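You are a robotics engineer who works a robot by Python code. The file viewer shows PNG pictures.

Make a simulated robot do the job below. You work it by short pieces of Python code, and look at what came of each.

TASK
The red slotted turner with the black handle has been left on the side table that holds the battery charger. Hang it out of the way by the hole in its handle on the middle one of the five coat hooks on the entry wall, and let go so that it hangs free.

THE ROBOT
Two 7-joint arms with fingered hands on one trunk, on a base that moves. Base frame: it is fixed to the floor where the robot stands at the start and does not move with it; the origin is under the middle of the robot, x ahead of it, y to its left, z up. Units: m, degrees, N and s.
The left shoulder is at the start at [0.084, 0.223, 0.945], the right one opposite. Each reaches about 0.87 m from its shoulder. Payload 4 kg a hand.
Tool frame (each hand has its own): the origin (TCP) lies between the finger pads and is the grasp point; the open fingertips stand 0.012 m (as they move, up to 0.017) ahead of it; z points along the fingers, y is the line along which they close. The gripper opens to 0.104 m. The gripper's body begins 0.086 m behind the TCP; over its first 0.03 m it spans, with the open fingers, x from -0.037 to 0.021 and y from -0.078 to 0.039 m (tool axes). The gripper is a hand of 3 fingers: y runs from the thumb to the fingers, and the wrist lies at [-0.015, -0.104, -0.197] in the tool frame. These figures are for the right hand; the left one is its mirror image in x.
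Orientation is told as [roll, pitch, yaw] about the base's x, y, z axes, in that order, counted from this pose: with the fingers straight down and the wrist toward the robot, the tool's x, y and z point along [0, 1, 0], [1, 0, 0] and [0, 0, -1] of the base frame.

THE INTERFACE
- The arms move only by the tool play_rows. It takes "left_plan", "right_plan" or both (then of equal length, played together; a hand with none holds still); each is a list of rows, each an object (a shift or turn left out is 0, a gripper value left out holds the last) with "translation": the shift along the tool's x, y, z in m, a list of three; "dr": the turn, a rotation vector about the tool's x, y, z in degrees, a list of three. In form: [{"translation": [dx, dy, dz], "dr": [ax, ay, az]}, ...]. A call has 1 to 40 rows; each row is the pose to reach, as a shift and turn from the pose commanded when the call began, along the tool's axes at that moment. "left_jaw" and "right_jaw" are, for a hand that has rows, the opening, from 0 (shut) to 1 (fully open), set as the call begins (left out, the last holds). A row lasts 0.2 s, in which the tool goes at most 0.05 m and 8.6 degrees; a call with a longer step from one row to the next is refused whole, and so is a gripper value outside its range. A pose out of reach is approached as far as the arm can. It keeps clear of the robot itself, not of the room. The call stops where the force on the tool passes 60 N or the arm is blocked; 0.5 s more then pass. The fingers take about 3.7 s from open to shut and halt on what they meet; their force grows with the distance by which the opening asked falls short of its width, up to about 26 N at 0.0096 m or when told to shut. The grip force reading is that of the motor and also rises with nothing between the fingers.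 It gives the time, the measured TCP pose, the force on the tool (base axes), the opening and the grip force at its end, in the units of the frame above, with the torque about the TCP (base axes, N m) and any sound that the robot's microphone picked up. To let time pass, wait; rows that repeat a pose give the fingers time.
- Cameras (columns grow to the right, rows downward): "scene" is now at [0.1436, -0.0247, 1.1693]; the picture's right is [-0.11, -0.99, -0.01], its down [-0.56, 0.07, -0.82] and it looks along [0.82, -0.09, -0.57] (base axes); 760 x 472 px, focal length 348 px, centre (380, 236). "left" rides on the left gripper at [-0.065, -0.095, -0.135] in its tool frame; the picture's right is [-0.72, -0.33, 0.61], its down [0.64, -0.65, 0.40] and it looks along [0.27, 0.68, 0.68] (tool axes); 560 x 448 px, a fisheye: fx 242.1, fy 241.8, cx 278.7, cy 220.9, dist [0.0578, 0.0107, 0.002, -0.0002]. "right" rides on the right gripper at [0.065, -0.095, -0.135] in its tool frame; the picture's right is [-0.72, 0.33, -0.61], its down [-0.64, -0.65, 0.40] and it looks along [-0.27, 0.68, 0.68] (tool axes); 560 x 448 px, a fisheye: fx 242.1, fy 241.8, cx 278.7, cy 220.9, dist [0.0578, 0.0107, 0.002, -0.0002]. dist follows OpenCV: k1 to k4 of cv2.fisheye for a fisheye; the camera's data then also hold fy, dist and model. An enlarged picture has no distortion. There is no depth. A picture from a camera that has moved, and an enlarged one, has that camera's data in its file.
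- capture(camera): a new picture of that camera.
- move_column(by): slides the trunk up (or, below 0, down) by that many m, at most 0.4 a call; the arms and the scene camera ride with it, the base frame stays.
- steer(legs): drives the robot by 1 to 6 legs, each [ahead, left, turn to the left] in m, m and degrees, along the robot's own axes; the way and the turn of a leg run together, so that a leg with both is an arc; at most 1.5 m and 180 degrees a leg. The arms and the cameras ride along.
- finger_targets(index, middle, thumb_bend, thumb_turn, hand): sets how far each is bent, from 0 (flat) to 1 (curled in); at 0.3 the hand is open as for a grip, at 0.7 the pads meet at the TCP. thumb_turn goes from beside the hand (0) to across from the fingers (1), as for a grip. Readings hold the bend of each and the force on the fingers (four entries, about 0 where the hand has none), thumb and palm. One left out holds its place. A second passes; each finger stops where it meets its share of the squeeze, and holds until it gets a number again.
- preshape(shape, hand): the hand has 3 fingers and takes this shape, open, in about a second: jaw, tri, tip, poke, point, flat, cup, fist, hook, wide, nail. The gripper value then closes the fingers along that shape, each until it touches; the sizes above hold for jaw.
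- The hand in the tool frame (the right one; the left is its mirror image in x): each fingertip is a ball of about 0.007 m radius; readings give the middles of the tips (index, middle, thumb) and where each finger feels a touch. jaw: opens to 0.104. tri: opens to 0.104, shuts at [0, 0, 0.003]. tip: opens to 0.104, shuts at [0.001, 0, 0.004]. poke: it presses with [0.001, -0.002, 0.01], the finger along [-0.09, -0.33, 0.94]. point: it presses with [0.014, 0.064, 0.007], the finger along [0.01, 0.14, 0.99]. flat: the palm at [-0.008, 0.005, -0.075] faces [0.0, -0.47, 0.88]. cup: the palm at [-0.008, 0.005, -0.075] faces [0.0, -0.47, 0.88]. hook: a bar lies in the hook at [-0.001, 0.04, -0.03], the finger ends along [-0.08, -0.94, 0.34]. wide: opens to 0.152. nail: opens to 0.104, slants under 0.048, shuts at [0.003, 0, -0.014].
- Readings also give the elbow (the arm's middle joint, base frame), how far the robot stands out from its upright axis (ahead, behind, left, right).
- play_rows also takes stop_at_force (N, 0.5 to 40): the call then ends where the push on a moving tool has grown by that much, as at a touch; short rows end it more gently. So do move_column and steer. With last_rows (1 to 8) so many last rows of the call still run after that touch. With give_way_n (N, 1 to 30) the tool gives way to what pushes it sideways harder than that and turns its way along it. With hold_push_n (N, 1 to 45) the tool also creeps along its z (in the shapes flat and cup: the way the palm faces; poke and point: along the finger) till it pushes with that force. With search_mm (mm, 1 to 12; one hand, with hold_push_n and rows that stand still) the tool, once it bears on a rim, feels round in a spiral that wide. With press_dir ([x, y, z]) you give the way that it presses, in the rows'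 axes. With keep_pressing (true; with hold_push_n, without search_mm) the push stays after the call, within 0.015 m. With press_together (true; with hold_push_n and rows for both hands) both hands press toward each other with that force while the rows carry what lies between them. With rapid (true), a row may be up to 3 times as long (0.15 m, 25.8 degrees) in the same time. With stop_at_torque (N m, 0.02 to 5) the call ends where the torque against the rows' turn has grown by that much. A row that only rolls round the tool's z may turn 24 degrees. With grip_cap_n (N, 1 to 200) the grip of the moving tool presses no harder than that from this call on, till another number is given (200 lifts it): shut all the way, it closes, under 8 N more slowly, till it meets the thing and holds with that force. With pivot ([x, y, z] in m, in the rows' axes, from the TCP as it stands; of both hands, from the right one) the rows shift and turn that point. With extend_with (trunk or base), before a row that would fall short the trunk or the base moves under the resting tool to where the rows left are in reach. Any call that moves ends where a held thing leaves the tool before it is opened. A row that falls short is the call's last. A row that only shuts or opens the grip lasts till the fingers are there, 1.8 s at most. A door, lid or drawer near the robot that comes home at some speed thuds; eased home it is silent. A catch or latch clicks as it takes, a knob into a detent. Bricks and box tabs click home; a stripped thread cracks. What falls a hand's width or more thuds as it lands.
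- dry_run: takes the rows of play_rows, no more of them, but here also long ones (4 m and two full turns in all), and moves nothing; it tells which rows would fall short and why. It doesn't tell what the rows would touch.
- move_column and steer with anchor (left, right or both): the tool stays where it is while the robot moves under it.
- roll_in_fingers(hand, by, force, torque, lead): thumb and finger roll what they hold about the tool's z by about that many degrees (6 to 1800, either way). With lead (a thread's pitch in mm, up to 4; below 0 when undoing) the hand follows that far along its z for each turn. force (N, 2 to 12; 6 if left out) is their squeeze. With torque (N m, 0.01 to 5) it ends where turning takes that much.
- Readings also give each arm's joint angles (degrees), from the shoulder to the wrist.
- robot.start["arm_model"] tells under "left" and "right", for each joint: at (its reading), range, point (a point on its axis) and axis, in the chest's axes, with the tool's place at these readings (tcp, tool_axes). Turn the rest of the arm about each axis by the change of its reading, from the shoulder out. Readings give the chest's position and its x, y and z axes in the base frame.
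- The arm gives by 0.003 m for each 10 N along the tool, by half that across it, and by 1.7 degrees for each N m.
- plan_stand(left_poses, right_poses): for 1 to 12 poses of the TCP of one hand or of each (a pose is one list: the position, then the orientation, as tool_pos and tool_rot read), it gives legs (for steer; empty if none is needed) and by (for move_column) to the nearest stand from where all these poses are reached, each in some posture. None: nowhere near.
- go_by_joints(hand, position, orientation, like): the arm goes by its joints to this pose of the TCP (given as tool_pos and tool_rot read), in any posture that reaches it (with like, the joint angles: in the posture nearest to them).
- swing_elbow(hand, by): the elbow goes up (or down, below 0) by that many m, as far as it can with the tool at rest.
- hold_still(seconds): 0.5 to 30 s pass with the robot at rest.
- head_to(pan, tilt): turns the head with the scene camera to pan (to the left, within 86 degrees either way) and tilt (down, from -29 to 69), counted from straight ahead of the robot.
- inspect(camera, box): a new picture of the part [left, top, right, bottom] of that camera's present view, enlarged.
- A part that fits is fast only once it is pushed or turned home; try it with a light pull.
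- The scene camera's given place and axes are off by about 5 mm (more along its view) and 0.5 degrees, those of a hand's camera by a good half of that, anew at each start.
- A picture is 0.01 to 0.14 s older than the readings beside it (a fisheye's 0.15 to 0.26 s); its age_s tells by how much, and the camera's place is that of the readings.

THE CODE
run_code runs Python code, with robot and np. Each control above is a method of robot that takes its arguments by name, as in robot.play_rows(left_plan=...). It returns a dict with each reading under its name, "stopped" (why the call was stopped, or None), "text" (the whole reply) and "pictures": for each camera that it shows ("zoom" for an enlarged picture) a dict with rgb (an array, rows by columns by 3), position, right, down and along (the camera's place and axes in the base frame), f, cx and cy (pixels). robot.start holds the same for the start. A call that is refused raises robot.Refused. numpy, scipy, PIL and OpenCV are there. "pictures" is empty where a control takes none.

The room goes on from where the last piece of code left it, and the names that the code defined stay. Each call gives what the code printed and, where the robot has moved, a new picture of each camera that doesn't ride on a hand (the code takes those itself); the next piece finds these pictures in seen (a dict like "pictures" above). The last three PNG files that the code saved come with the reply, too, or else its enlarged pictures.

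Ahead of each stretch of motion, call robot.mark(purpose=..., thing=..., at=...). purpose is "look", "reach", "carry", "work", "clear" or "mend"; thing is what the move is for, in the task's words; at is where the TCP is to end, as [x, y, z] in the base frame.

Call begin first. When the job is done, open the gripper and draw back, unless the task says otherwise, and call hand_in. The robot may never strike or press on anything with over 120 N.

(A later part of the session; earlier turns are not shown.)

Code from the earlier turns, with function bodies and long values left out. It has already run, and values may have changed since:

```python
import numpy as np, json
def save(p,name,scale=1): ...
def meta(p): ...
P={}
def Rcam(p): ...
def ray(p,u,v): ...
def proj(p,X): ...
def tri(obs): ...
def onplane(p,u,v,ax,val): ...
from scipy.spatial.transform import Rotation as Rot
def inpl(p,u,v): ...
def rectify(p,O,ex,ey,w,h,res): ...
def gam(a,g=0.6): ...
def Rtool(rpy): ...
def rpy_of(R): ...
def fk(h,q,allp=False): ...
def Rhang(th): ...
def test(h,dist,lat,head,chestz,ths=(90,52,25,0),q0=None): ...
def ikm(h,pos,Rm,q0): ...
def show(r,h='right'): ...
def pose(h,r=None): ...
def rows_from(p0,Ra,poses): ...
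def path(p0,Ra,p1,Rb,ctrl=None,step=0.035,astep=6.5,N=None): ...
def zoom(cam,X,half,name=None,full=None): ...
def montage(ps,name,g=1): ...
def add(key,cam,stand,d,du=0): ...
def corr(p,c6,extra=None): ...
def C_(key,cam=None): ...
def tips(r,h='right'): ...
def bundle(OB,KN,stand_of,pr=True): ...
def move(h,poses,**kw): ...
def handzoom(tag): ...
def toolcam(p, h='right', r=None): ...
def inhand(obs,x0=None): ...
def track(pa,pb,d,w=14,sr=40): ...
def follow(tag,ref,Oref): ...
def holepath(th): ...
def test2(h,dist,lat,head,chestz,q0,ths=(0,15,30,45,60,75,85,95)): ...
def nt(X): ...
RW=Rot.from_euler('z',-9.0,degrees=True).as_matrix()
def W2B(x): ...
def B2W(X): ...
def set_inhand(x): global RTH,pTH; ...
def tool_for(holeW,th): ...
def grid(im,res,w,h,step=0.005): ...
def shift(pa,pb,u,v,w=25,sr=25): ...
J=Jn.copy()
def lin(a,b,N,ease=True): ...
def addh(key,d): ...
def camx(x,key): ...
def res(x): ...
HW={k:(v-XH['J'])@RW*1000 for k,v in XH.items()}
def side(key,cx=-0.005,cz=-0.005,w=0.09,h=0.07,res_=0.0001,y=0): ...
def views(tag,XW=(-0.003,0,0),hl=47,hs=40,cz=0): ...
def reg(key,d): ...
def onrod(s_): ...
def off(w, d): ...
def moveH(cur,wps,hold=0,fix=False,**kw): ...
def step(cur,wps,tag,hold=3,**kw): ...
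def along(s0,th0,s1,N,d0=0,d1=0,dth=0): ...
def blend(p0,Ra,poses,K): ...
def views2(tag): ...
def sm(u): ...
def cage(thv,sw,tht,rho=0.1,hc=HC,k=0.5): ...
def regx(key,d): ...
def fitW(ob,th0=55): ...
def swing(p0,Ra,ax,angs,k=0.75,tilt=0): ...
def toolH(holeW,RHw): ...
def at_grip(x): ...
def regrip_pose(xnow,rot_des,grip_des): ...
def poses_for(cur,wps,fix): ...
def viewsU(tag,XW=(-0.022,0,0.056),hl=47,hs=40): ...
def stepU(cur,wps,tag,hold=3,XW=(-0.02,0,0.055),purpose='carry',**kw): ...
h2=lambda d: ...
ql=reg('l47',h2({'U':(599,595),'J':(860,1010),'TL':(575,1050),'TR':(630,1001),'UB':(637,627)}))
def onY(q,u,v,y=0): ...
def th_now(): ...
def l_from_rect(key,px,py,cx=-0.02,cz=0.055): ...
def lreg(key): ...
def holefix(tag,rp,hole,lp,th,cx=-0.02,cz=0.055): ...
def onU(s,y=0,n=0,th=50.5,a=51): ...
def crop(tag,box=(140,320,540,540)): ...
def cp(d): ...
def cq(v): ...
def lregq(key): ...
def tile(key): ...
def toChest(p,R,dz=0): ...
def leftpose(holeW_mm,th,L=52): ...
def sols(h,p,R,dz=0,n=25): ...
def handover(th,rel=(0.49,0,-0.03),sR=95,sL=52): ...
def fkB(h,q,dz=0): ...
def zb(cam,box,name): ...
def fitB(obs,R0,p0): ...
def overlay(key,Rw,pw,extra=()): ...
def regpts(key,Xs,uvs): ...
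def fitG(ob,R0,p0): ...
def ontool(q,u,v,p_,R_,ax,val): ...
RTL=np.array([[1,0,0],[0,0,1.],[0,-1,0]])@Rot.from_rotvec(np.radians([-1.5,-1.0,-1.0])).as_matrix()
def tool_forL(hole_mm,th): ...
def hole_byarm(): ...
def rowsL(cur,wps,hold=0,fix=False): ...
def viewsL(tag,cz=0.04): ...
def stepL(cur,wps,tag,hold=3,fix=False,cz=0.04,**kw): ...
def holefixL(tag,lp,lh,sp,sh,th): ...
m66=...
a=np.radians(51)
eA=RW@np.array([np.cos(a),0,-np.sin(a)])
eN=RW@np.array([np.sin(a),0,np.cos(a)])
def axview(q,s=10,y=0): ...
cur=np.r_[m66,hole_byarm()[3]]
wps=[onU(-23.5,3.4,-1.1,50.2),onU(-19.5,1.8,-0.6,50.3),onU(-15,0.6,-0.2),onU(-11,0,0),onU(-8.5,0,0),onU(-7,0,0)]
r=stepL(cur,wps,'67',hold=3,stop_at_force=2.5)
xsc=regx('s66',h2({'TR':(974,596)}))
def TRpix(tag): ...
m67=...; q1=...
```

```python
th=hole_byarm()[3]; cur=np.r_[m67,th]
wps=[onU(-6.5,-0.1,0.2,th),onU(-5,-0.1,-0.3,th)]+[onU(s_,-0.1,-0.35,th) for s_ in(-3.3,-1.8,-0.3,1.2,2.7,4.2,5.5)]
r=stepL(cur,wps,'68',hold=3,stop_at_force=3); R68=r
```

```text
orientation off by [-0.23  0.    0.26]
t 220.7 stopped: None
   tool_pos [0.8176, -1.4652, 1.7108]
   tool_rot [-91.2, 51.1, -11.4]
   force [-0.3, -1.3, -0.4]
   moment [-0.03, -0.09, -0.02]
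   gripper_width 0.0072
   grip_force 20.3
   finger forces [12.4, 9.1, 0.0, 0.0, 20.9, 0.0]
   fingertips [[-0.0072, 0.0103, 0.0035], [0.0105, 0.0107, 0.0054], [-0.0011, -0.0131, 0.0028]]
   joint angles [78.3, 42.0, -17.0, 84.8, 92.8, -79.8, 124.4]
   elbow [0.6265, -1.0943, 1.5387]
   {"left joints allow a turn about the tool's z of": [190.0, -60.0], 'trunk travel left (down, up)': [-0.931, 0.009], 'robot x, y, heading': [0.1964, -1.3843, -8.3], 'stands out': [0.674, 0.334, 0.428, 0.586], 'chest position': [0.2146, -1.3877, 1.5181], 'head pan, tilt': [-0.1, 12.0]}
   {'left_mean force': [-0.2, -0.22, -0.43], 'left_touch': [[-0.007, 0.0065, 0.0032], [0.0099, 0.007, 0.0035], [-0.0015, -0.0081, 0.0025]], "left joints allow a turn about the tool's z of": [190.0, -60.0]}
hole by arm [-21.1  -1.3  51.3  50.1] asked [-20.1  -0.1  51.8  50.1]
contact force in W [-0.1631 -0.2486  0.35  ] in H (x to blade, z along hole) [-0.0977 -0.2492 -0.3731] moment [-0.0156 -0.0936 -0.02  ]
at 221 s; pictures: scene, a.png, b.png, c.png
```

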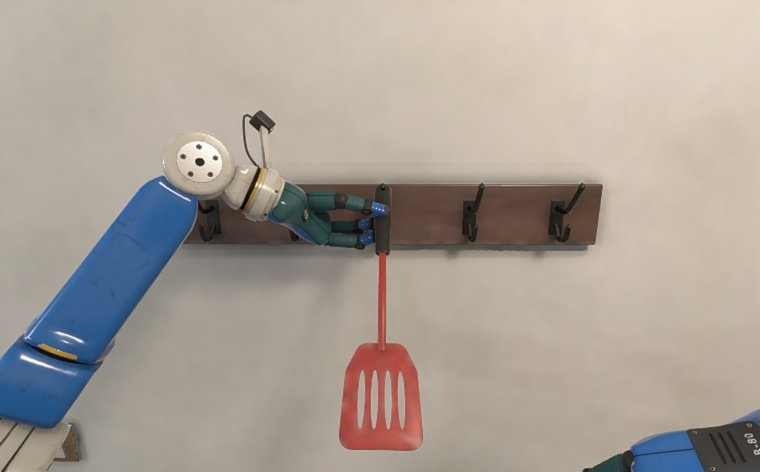

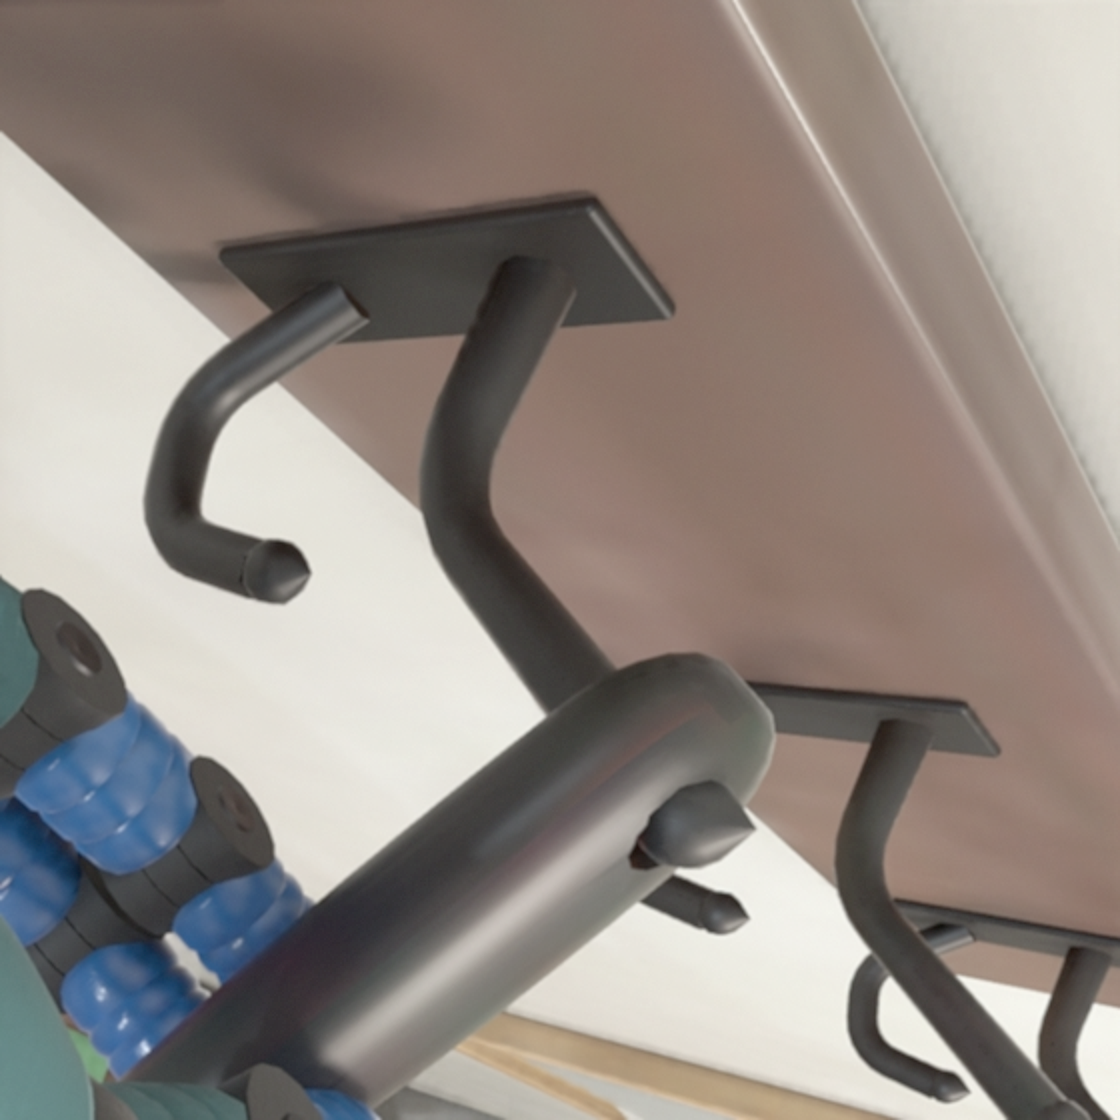

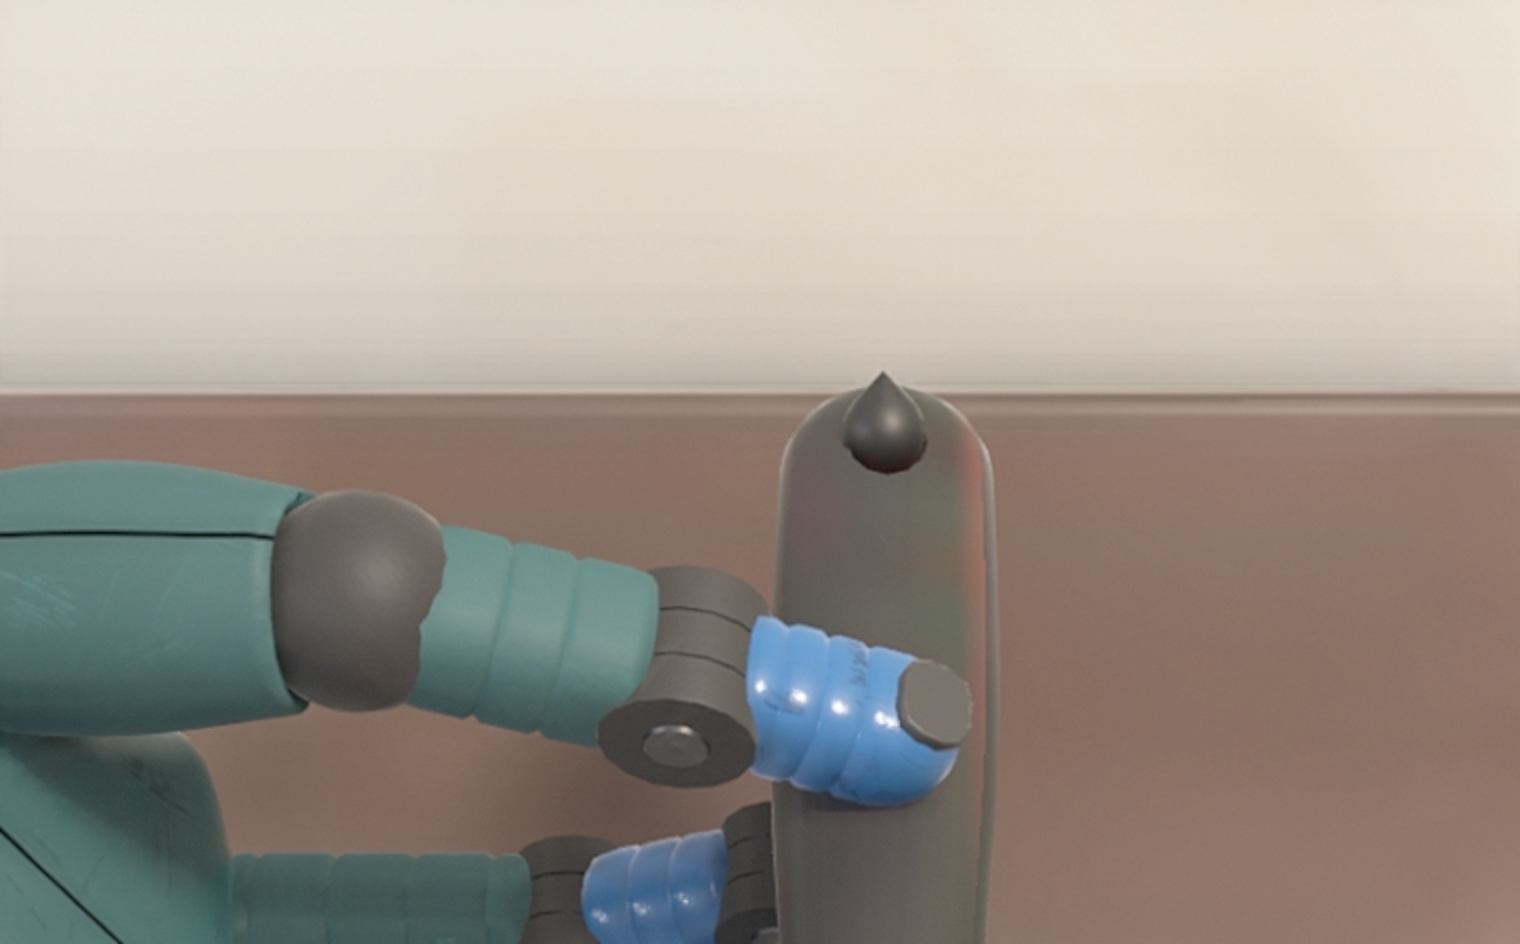

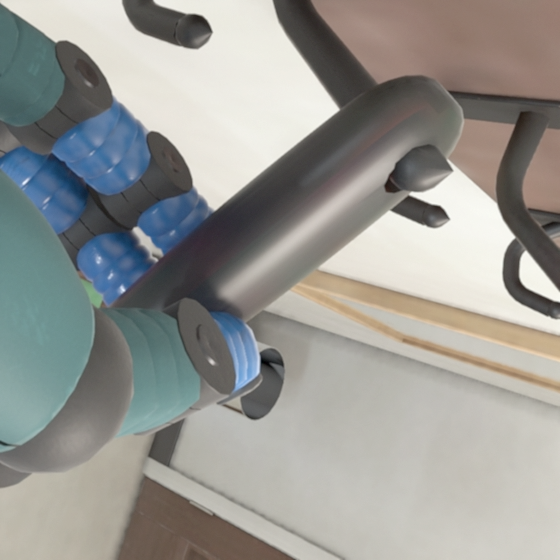

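```python
Xc=Rcam(q1)@(W2B(np.array([-31.13,-0.15,67.74])/1000)-q1['position'])
def holeL(tag,lp,th):
    q=reg('l'+tag,h2(lp)); print({k:(proj(q,W2B(HW[k]/1000))*2-v).round(1) for k,v in lp.items()})
    tp=B2W(q['position']+Rcam(q).T@Xc)*1000
    mid=tp+6.2*np.array([np.cos(np.radians(th)),0,-np.sin(np.radians(th))]); a=np.radians(51); d=mid-[-23.3,0,56.3]
    print('mid',mid.round(2),'along',round(d@[np.cos(a),0,-np.sin(a)],2),'perp(up)',round(d@[np.sin(a),0,np.cos(a)],2)); return mid,q
m68,q68=holeL('68',{'BL':(220,255),'TL':(592,203),'TR':(673,316),'J':(311,573),'U':(756,827)},50)
P['scene68']=robot.capture(camera='scene')['pictures']['scene']; P['scene68']['cam']='scene'
print('neighbour apex',B2W(onplane(C_('scene68'),482,183,2,J[2]+0.0629)), [ (lambda o,d:(o+d*(-0.023-o[0])/d[0]).round(3))(B2W(ray(C_('scene68'),*uv)[0]),RW.T@ray(C_('scene68'),*uv)[1]) for uv in((382,183),(482,183),(583,183))])
for c_ in('left','right'):
    P[c_+'68']=robot.capture(camera=c_)['pictures'][c_]; P[c_+'68']['cam']=c_
zb('scene',[225,150,405,262],'s68w')
montage([axview(q68,20)],'a.png'); montage([P['left68'],P['right68']],'b.png',.75); montage([P['s68w']],'c.png',.75)
```

```text
{'BL': array([0.2, 1.9]), 'TL': array([ 1.1, -1.1]), 'TR': array([ 1.2, -1.9]), 'J': array([0.1, 0.7]), 'U': array([-2.3,  0.5])}
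mid [-20.14   0.2   50.95] along 6.14 perp(up) -0.91
neighbour apex [-0.0024 -0.1475  0.0629] [array([-0.023,  0.001,  0.064]), array([-0.023, -0.142,  0.064]), array([-0.023, -0.285,  0.064])]
at 221 s; pictures: a.png, b.png, c.png
```

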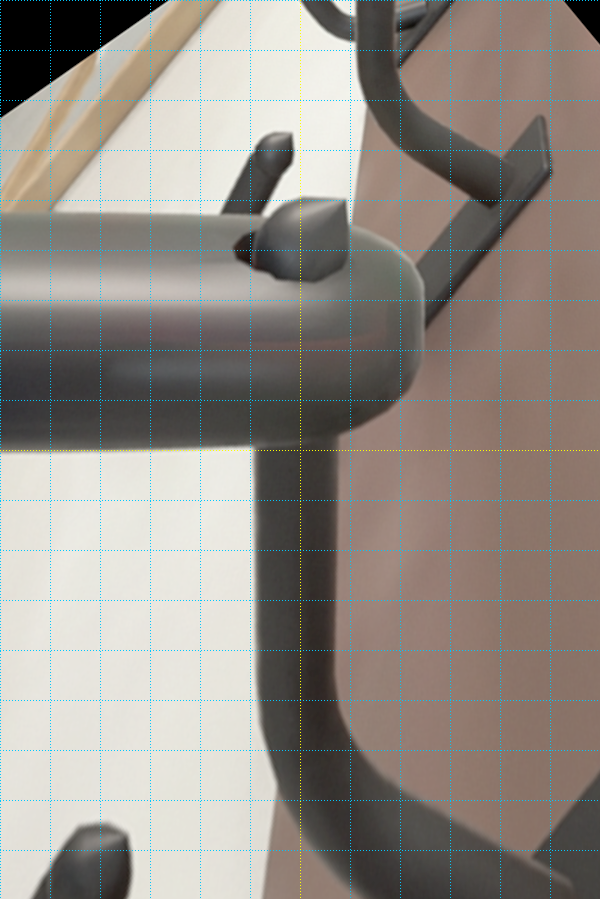

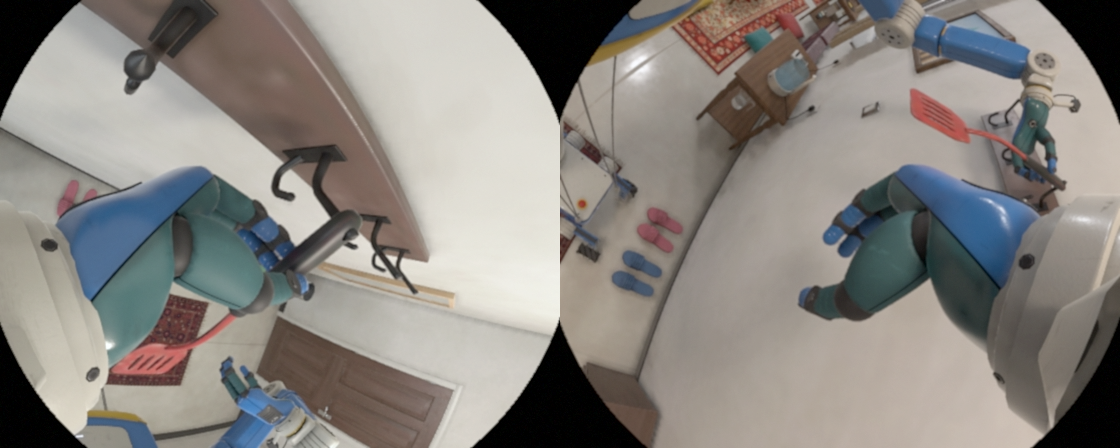

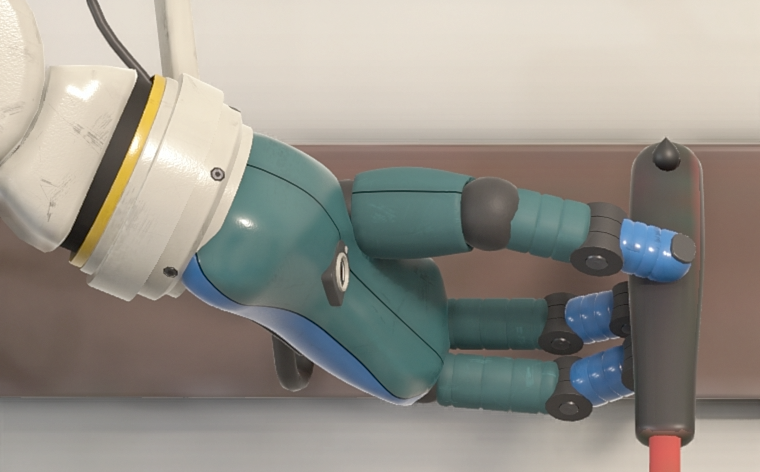

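```python
th=hole_byarm()[3]; cur=np.r_[m68,th]
wps=[onU(s_,0.2,-0.7,th) for s_ in(8,11,14,17,20,22.5,24)]
r=stepL(cur,wps,'69',hold=3,stop_at_force=3,cz=0.03); R69=r
```

```text
orientation off by [-0.23  0.    0.26]
t 223.0 stopped: None
   tool_pos [0.8283, -1.4675, 1.6976]
   tool_rot [-91.2, 51.1, -11.4]
   force [0.1, -0.8, 0.1]
   moment [0.0, -0.03, -0.04]
   gripper_width 0.0072
   grip_force 20.0
   finger forces [12.7, 10.2, 0.0, 0.0, 22.2, 0.0]
   fingertips [[-0.0075, 0.0102, 0.0037], [0.0105, 0.0107, 0.0054], [-0.0011, -0.0131, 0.0028]]
   joint angles [77.1, 41.3, -17.4, 83.8, 92.3, -79.0, 122.5]
   elbow [0.6289, -1.0962, 1.5315]
   {"left joints allow a turn about the tool's z of": [180.0, -60.0], 'trunk travel left (down, up)': [-0.931, 0.009], 'robot x, y, heading': [0.1964, -1.3843, -8.3], 'stands out': [0.684, 0.334, 0.427, 0.586], 'chest position': [0.2146, -1.3879, 1.5181], 'head pan, tilt': [-0.1, 12.0]}
   {'left_mean force': [0.11, -0.07, -0.76], 'left_touch': [[-0.0077, 0.0063, 0.0033], [0.0098, 0.0068, 0.0042], [-0.0013, -0.0086, 0.0031]], "left joints allow a turn about the tool's z of": [180.0, -60.0]}
hole by arm [-10.2  -1.9  38.1  50.1] asked [-8.7  0.2 37.2 50.1]
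contact force in W [ 0.1196 -0.0519  0.02  ] in H (x to blade, z along hole) [-0.1043 -0.0525  0.0613] moment [ 0.0047 -0.0296 -0.04  ]
at 223 s; pictures: scene, a.png, b.png, c.png
```

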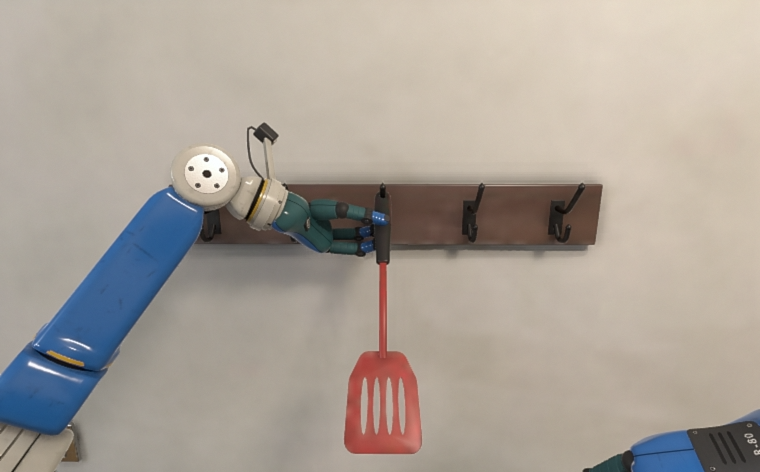

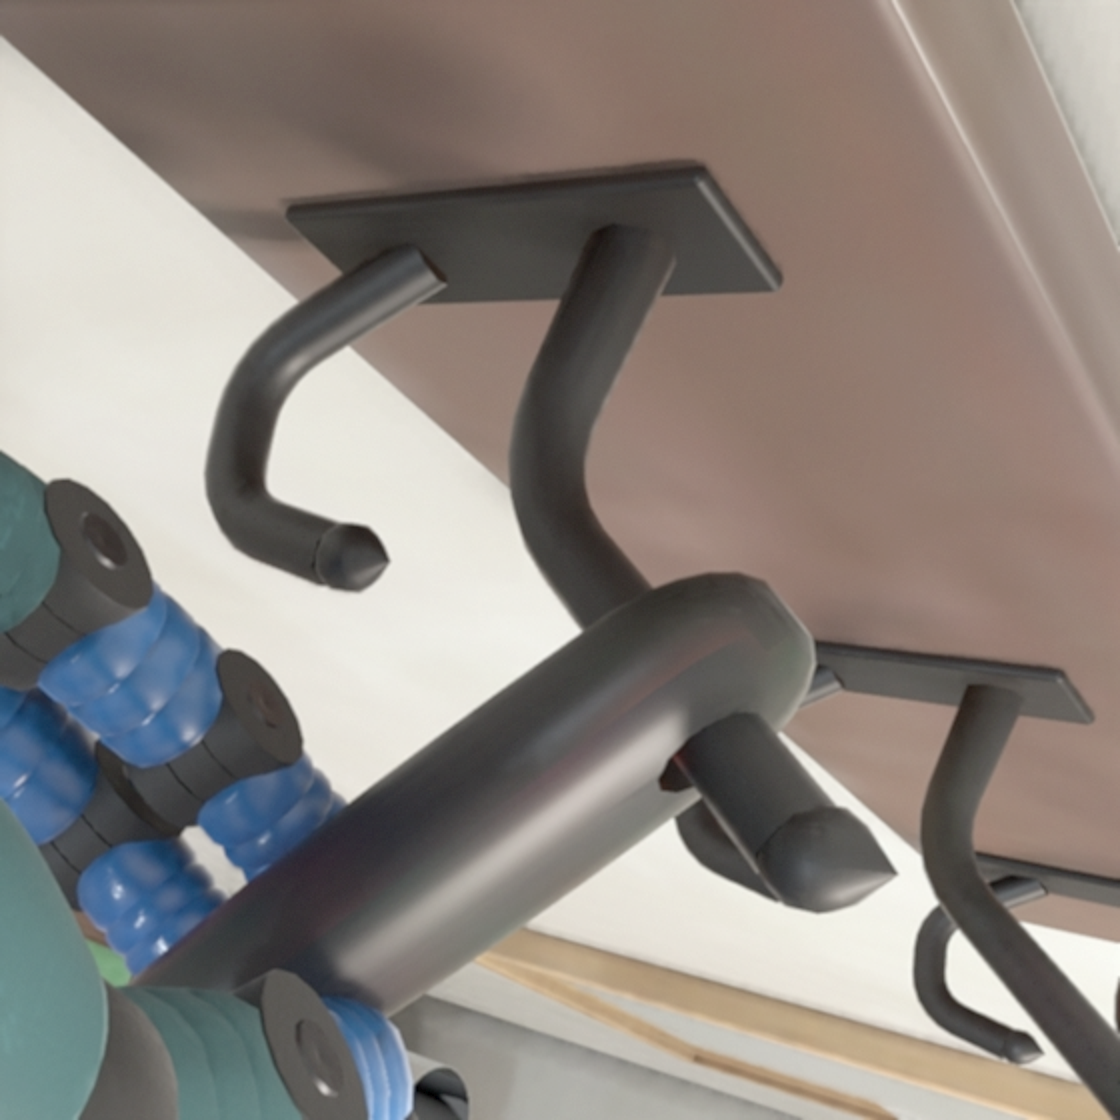

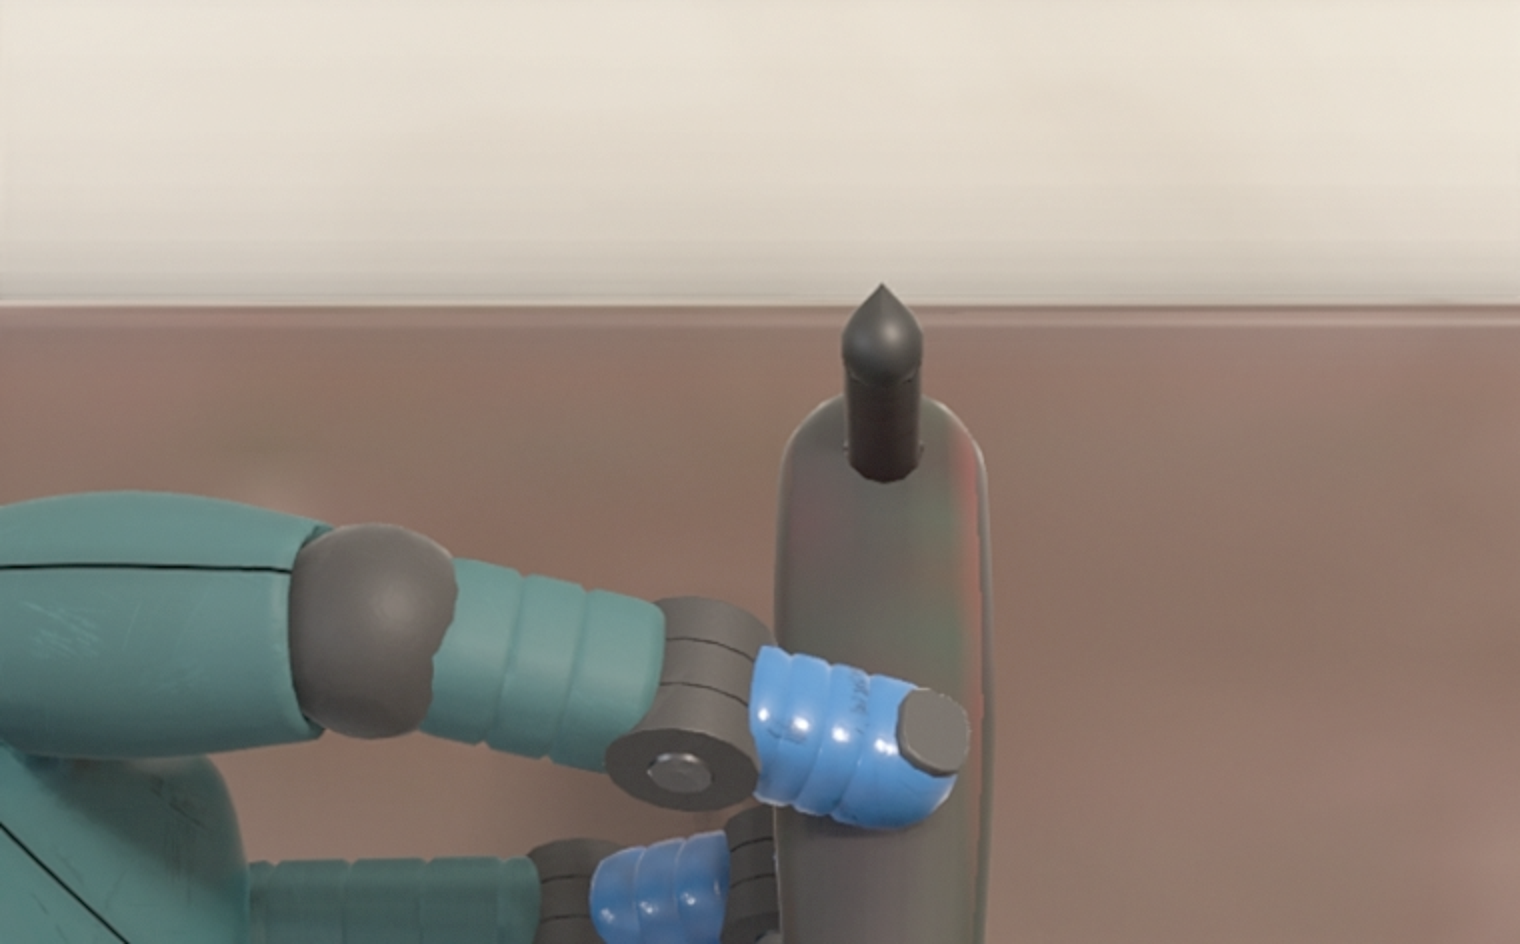

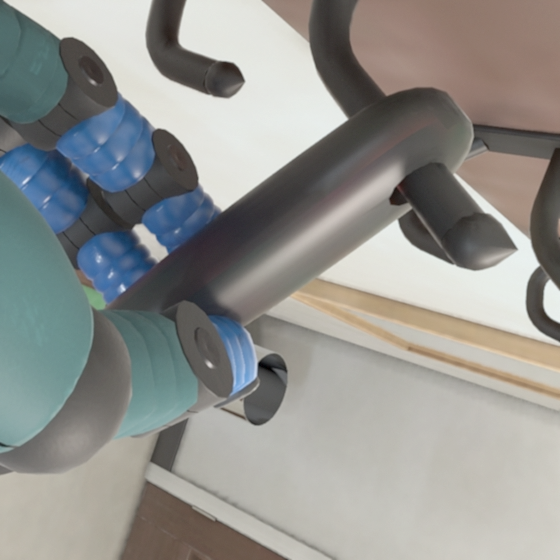

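```python
q69=reg('l69',h2({'BL':(286,211),'TL':(703,172),'TR':(780,289),'J':(390,562),'U':(898,873)}))
im=axview(q69,25); 
def axview2(q,s=25,n=-20,y=0): return grid(gam(rectify(q,W2B(np.array(onU(s,y,n)[:3])/1000),eN,eA,0.10,0.09,0.0001),.7),0.0001,0.10,0.09,0.005)
montage([axview2(q69,30)],'a.png')
def bladeview(tag):
    p,R=pose('left'); return zoom('scene',p+R[:,0]*0.22,85,'s'+tag+'b')
montage([bladeview('69')],'b.png',.8)
P['left69']=robot.capture(camera='left')['pictures']['left']; P['left69']['cam']='left'
montage([P['left69'],zoom('right',W2B([-0.09,0,-0.03]),85,'r69')],'c.png',.75)
```

```text
at 223 s; pictures: a.png, b.png, c.png
```

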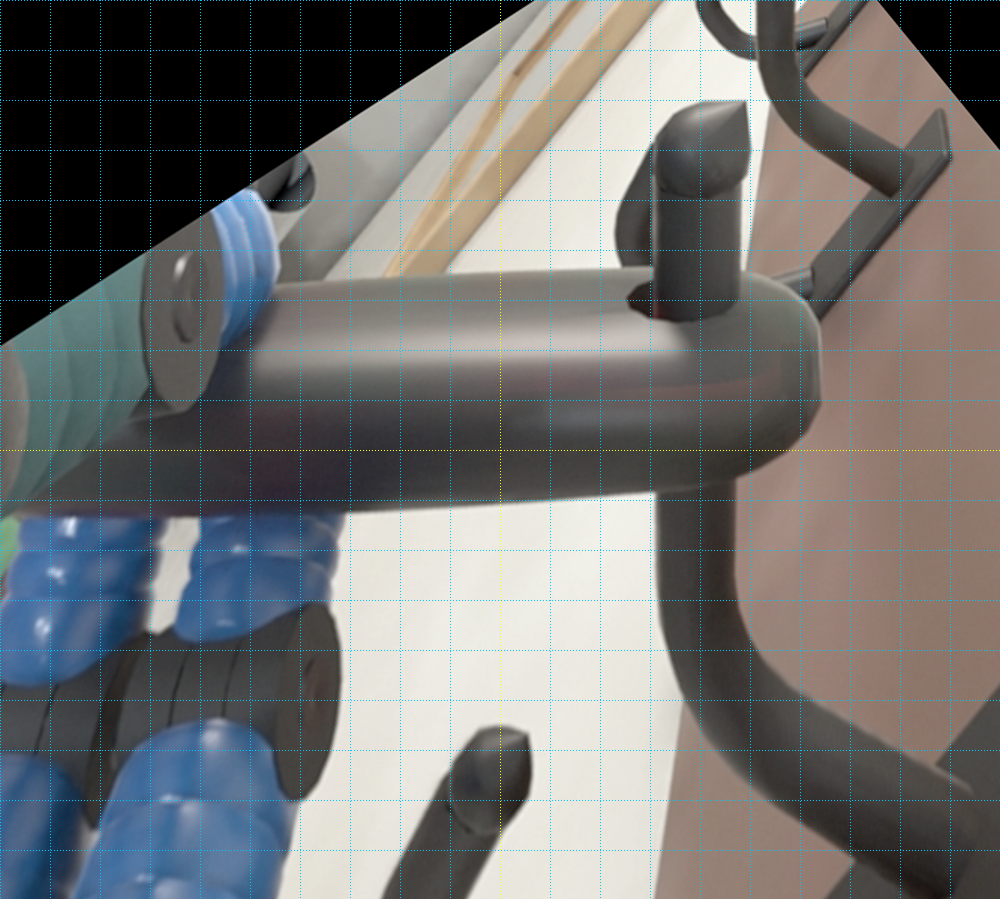

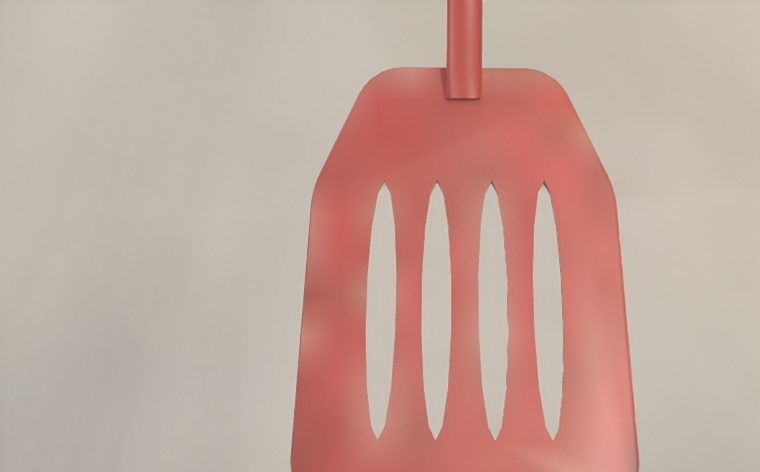

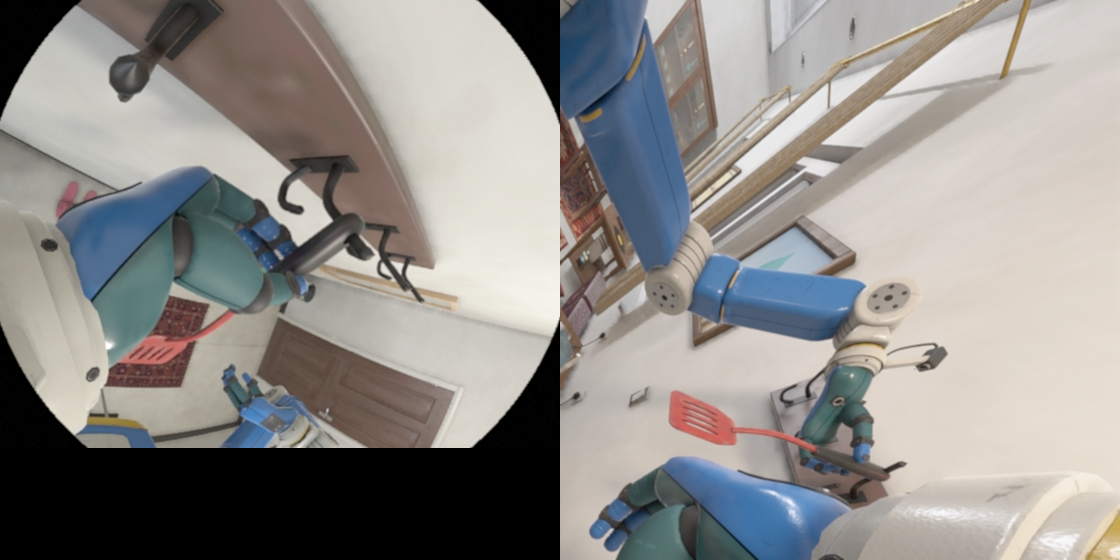

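```python
Rp=Rot.from_euler('z',2.6,degrees=True).as_matrix(); RTL=Rp@RTL; pTL=np.array([-0.0502,-0.0063,0.0022])
th=hole_byarm()[3]; print(th); cur=np.array(onU(21.2,0,-1.9,th))
wps=[onU(22.5,0.1,-1.3,th+0.5),onU(25,0.2,-1.0,th+1)]+[onU(s_,0.2,-0.9,th+1.5) for s_ in(28,31,34,37,39)]
r=stepL(cur,wps,'70',hold=3,stop_at_force=2.5,cz=0.02); R70=r
def autoreg(tag):
    q=corr(C_('l'+tag),regx('l69',h2({'BL':(286,211),'TL':(703,172),'TR':(780,289),'J':(390,562),'U':(898,873)}))); return q
montage([axview2(autoreg('70'),40)],'a.png')
P['left70']=robot.capture(camera='left')['pictures']['left']; P['left70']['cam']='left'
montage([P['l70t'],P['left70']],'c.png',.75)
```

```text
47.52134569258666
orientation off by [-0.31  0.    0.28]
t 225.4 stopped: stopped in row 9 (left hand): the force on the tool changed by as much as was asked; the commanded pose now lies on the row's line, as far along as the tool got
   tool_pos [0.8394, -1.4685, 1.685]
   tool_rot [-90.6, 52.4, -11.1]
   force [0.9, 0.1, 2.0]
   moment [-0.08, -0.16, 0.0]
   gripper_width 0.0072
   grip_force 20.1
   finger forces [10.5, 9.2, 0.0, 0.0, 20.7, 0.0]
   fingertips [[-0.0035, 0.0105, 0.0028], [0.0097, 0.0115, 0.0039], [0.0002, -0.0139, 0.0047]]
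   joint angles [76.8, 40.4, -17.9, 81.5, 92.5, -79.3, 121.0]
   elbow [0.6244, -1.1019, 1.5263]
   {"left joints allow a turn about the tool's z of": [170.0, -60.0], 'trunk travel left (down, up)': [-0.931, 0.009], 'robot x, y, heading': [0.1964, -1.3843, -8.3], 'stands out': [0.695, 0.334, 0.423, 0.586], 'chest position': [0.2143, -1.3878, 1.5181], 'head pan, tilt': [-0.1, 12.0], 'stopped in row 9 (left hand)': "the force on the tool changed by as much as was asked; the commanded pose now lies on the row's line, as far along as the tool got"}
   {'left_mean force': [0.09, -0.53, 1.48], 'left_touch': [[-0.0051, 0.0054, 0.0028], [0.01, 0.0063, 0.0045], [-0.0008, -0.0082, 0.004]], "left joints allow a turn about the tool's z of": [170.0, -60.0]}
hole by arm [-0.1 -1.4 26.8 48.8] asked [ 0.5  0.2 25.4 49. ]
contact force in W [ 0.1718 -0.5094  2.26  ] in H (x to blade, z along hole) [-1.6177 -0.505  -1.5889] moment [-0.054  -0.1705  0.    ]
at 225 s; pictures: scene, b.png, a.png, c.png
```

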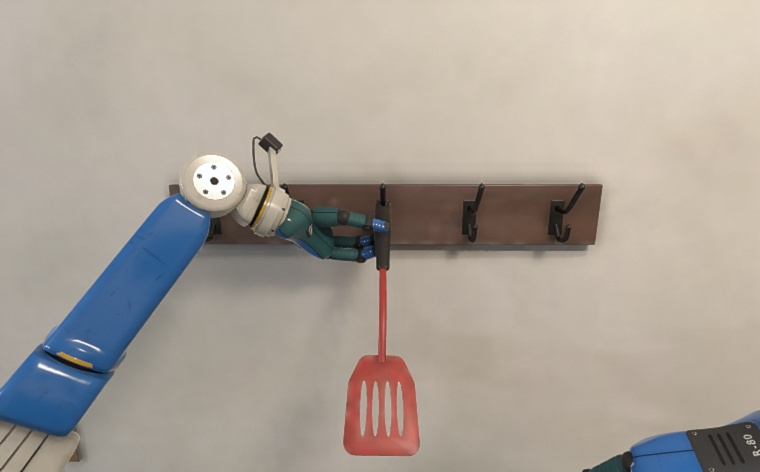

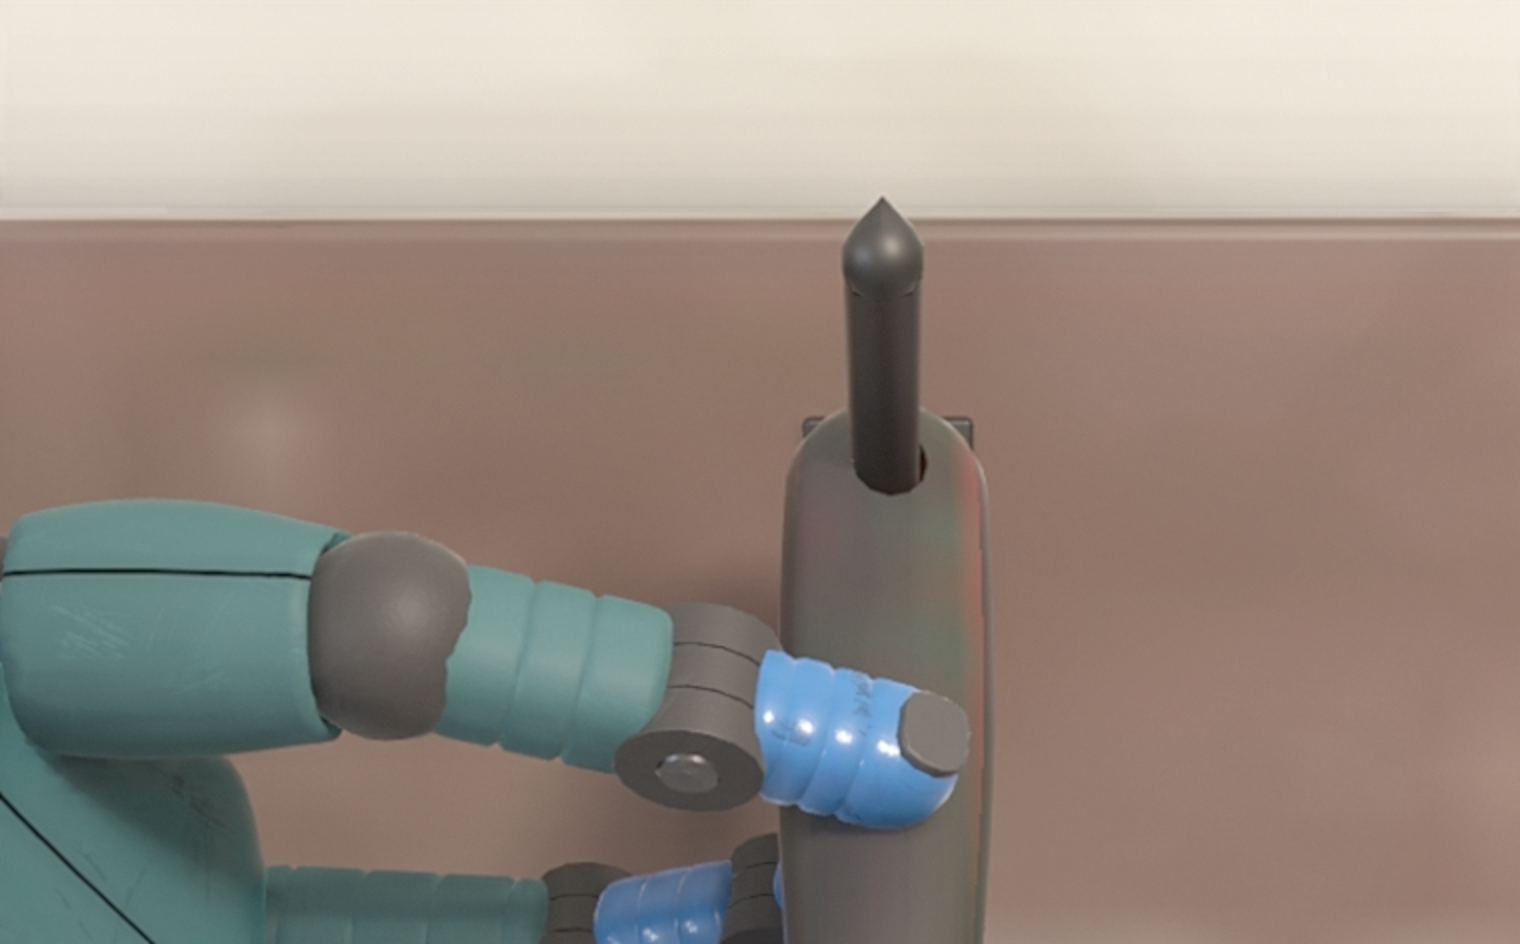

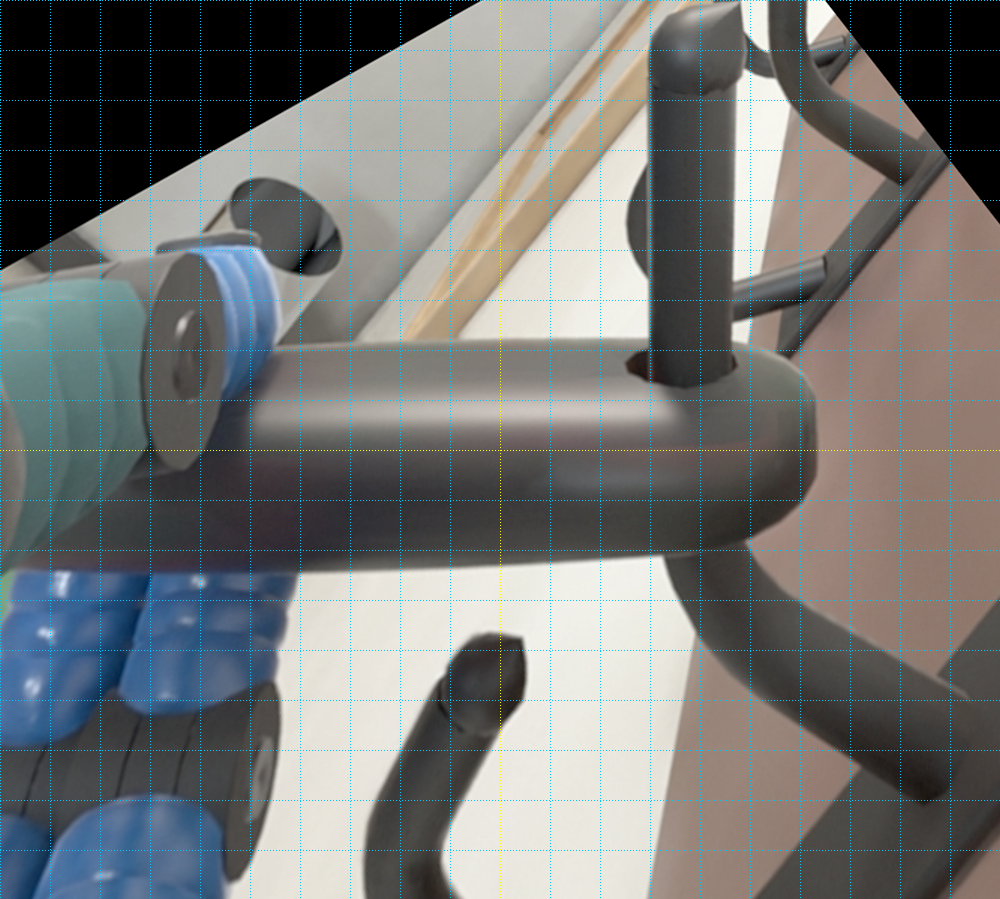

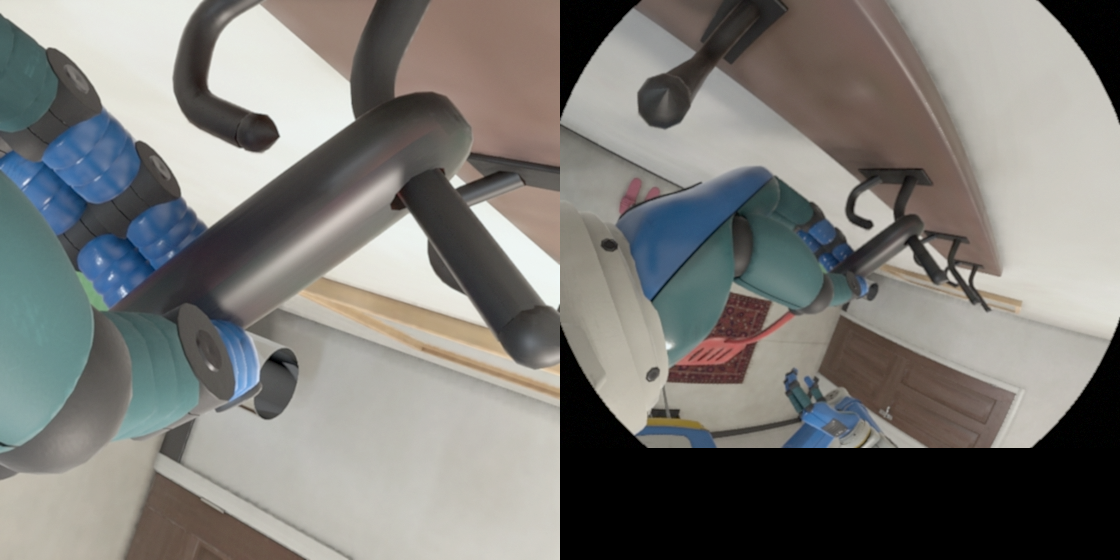

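```python
pTL=np.array([-0.0500,-0.0058,0.0028])
th=hole_byarm()[3]; cur=np.array(onU(38.5,-0.4,-1.3,th))
wps=[onU(38,-0.4,-0.5,th-1.2),onU(37.6,-0.4,-0.3,th-3),onU(37.3,-0.4,-0.2,th-5),onU(37.1,-0.4,-0.1,th-7),onU(37,-0.4,0,th-8.3),onU(37,-0.4,0,th-9)]
r=stepL(cur,wps,'71',hold=3,stop_at_force=3,cz=0.02); R71=r
montage([axview2(autoreg('71'),40)],'a.png')
P['left71']=robot.capture(camera='left')['pictures']['left']; P['left71']['cam']='left'
montage([P['l71t'],P['left71']],'c.png',.75)
```

```text
orientation off by [ 0.12 -0.    0.11]
t 227.3 stopped: None
   tool_pos [0.845, -1.4703, 1.6808]
   tool_rot [-90.0, 43.8, -10.7]
   force [-2.2, 0.2, -3.3]
   moment [-0.03, -0.07, 0.03]
   gripper_width 0.0067
   grip_force 20.1
   finger forces [12.4, 9.2, 0.0, 0.0, 21.0, 0.1]
   fingertips [[-0.0039, 0.0108, 0.0037], [0.0097, 0.0115, 0.0039], [-0.0002, -0.014, 0.0028]]
   joint angles [74.3, 40.4, -17.5, 84.4, 89.2, -74.5, 115.1]
   elbow [0.6231, -1.0949, 1.5136]
   {"left joints allow a turn about the tool's z of": [160.0, -60.0], 'trunk travel left (down, up)': [-0.931, 0.009], 'robot x, y, heading': [0.1964, -1.3843, -8.3], 'stands out': [0.701, 0.334, 0.428, 0.586], 'chest position': [0.2141, -1.3874, 1.5181], 'head pan, tilt': [-0.1, 12.0]}
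   {'left_mean force': [-1.74, 0.15, -2.47], 'left_touch': [[-0.0044, 0.0061, 0.0028], [0.0099, 0.0066, 0.0049], [0.0, -0.0093, 0.0037]], "left joints allow a turn about the tool's z of": [160.0, -60.0]}
hole by arm [ 0.2 -3.1 27.1 40.2] asked [-0.  -0.4 27.5 39.8]
contact force in W [-1.742 -0.124 -1.69 ] in H (x to blade, z along hole) [ 2.415  -0.1278 -0.2403] moment [-0.0187 -0.0738  0.03  ]
at 227 s; pictures: scene, b.png, a.png, c.png
```

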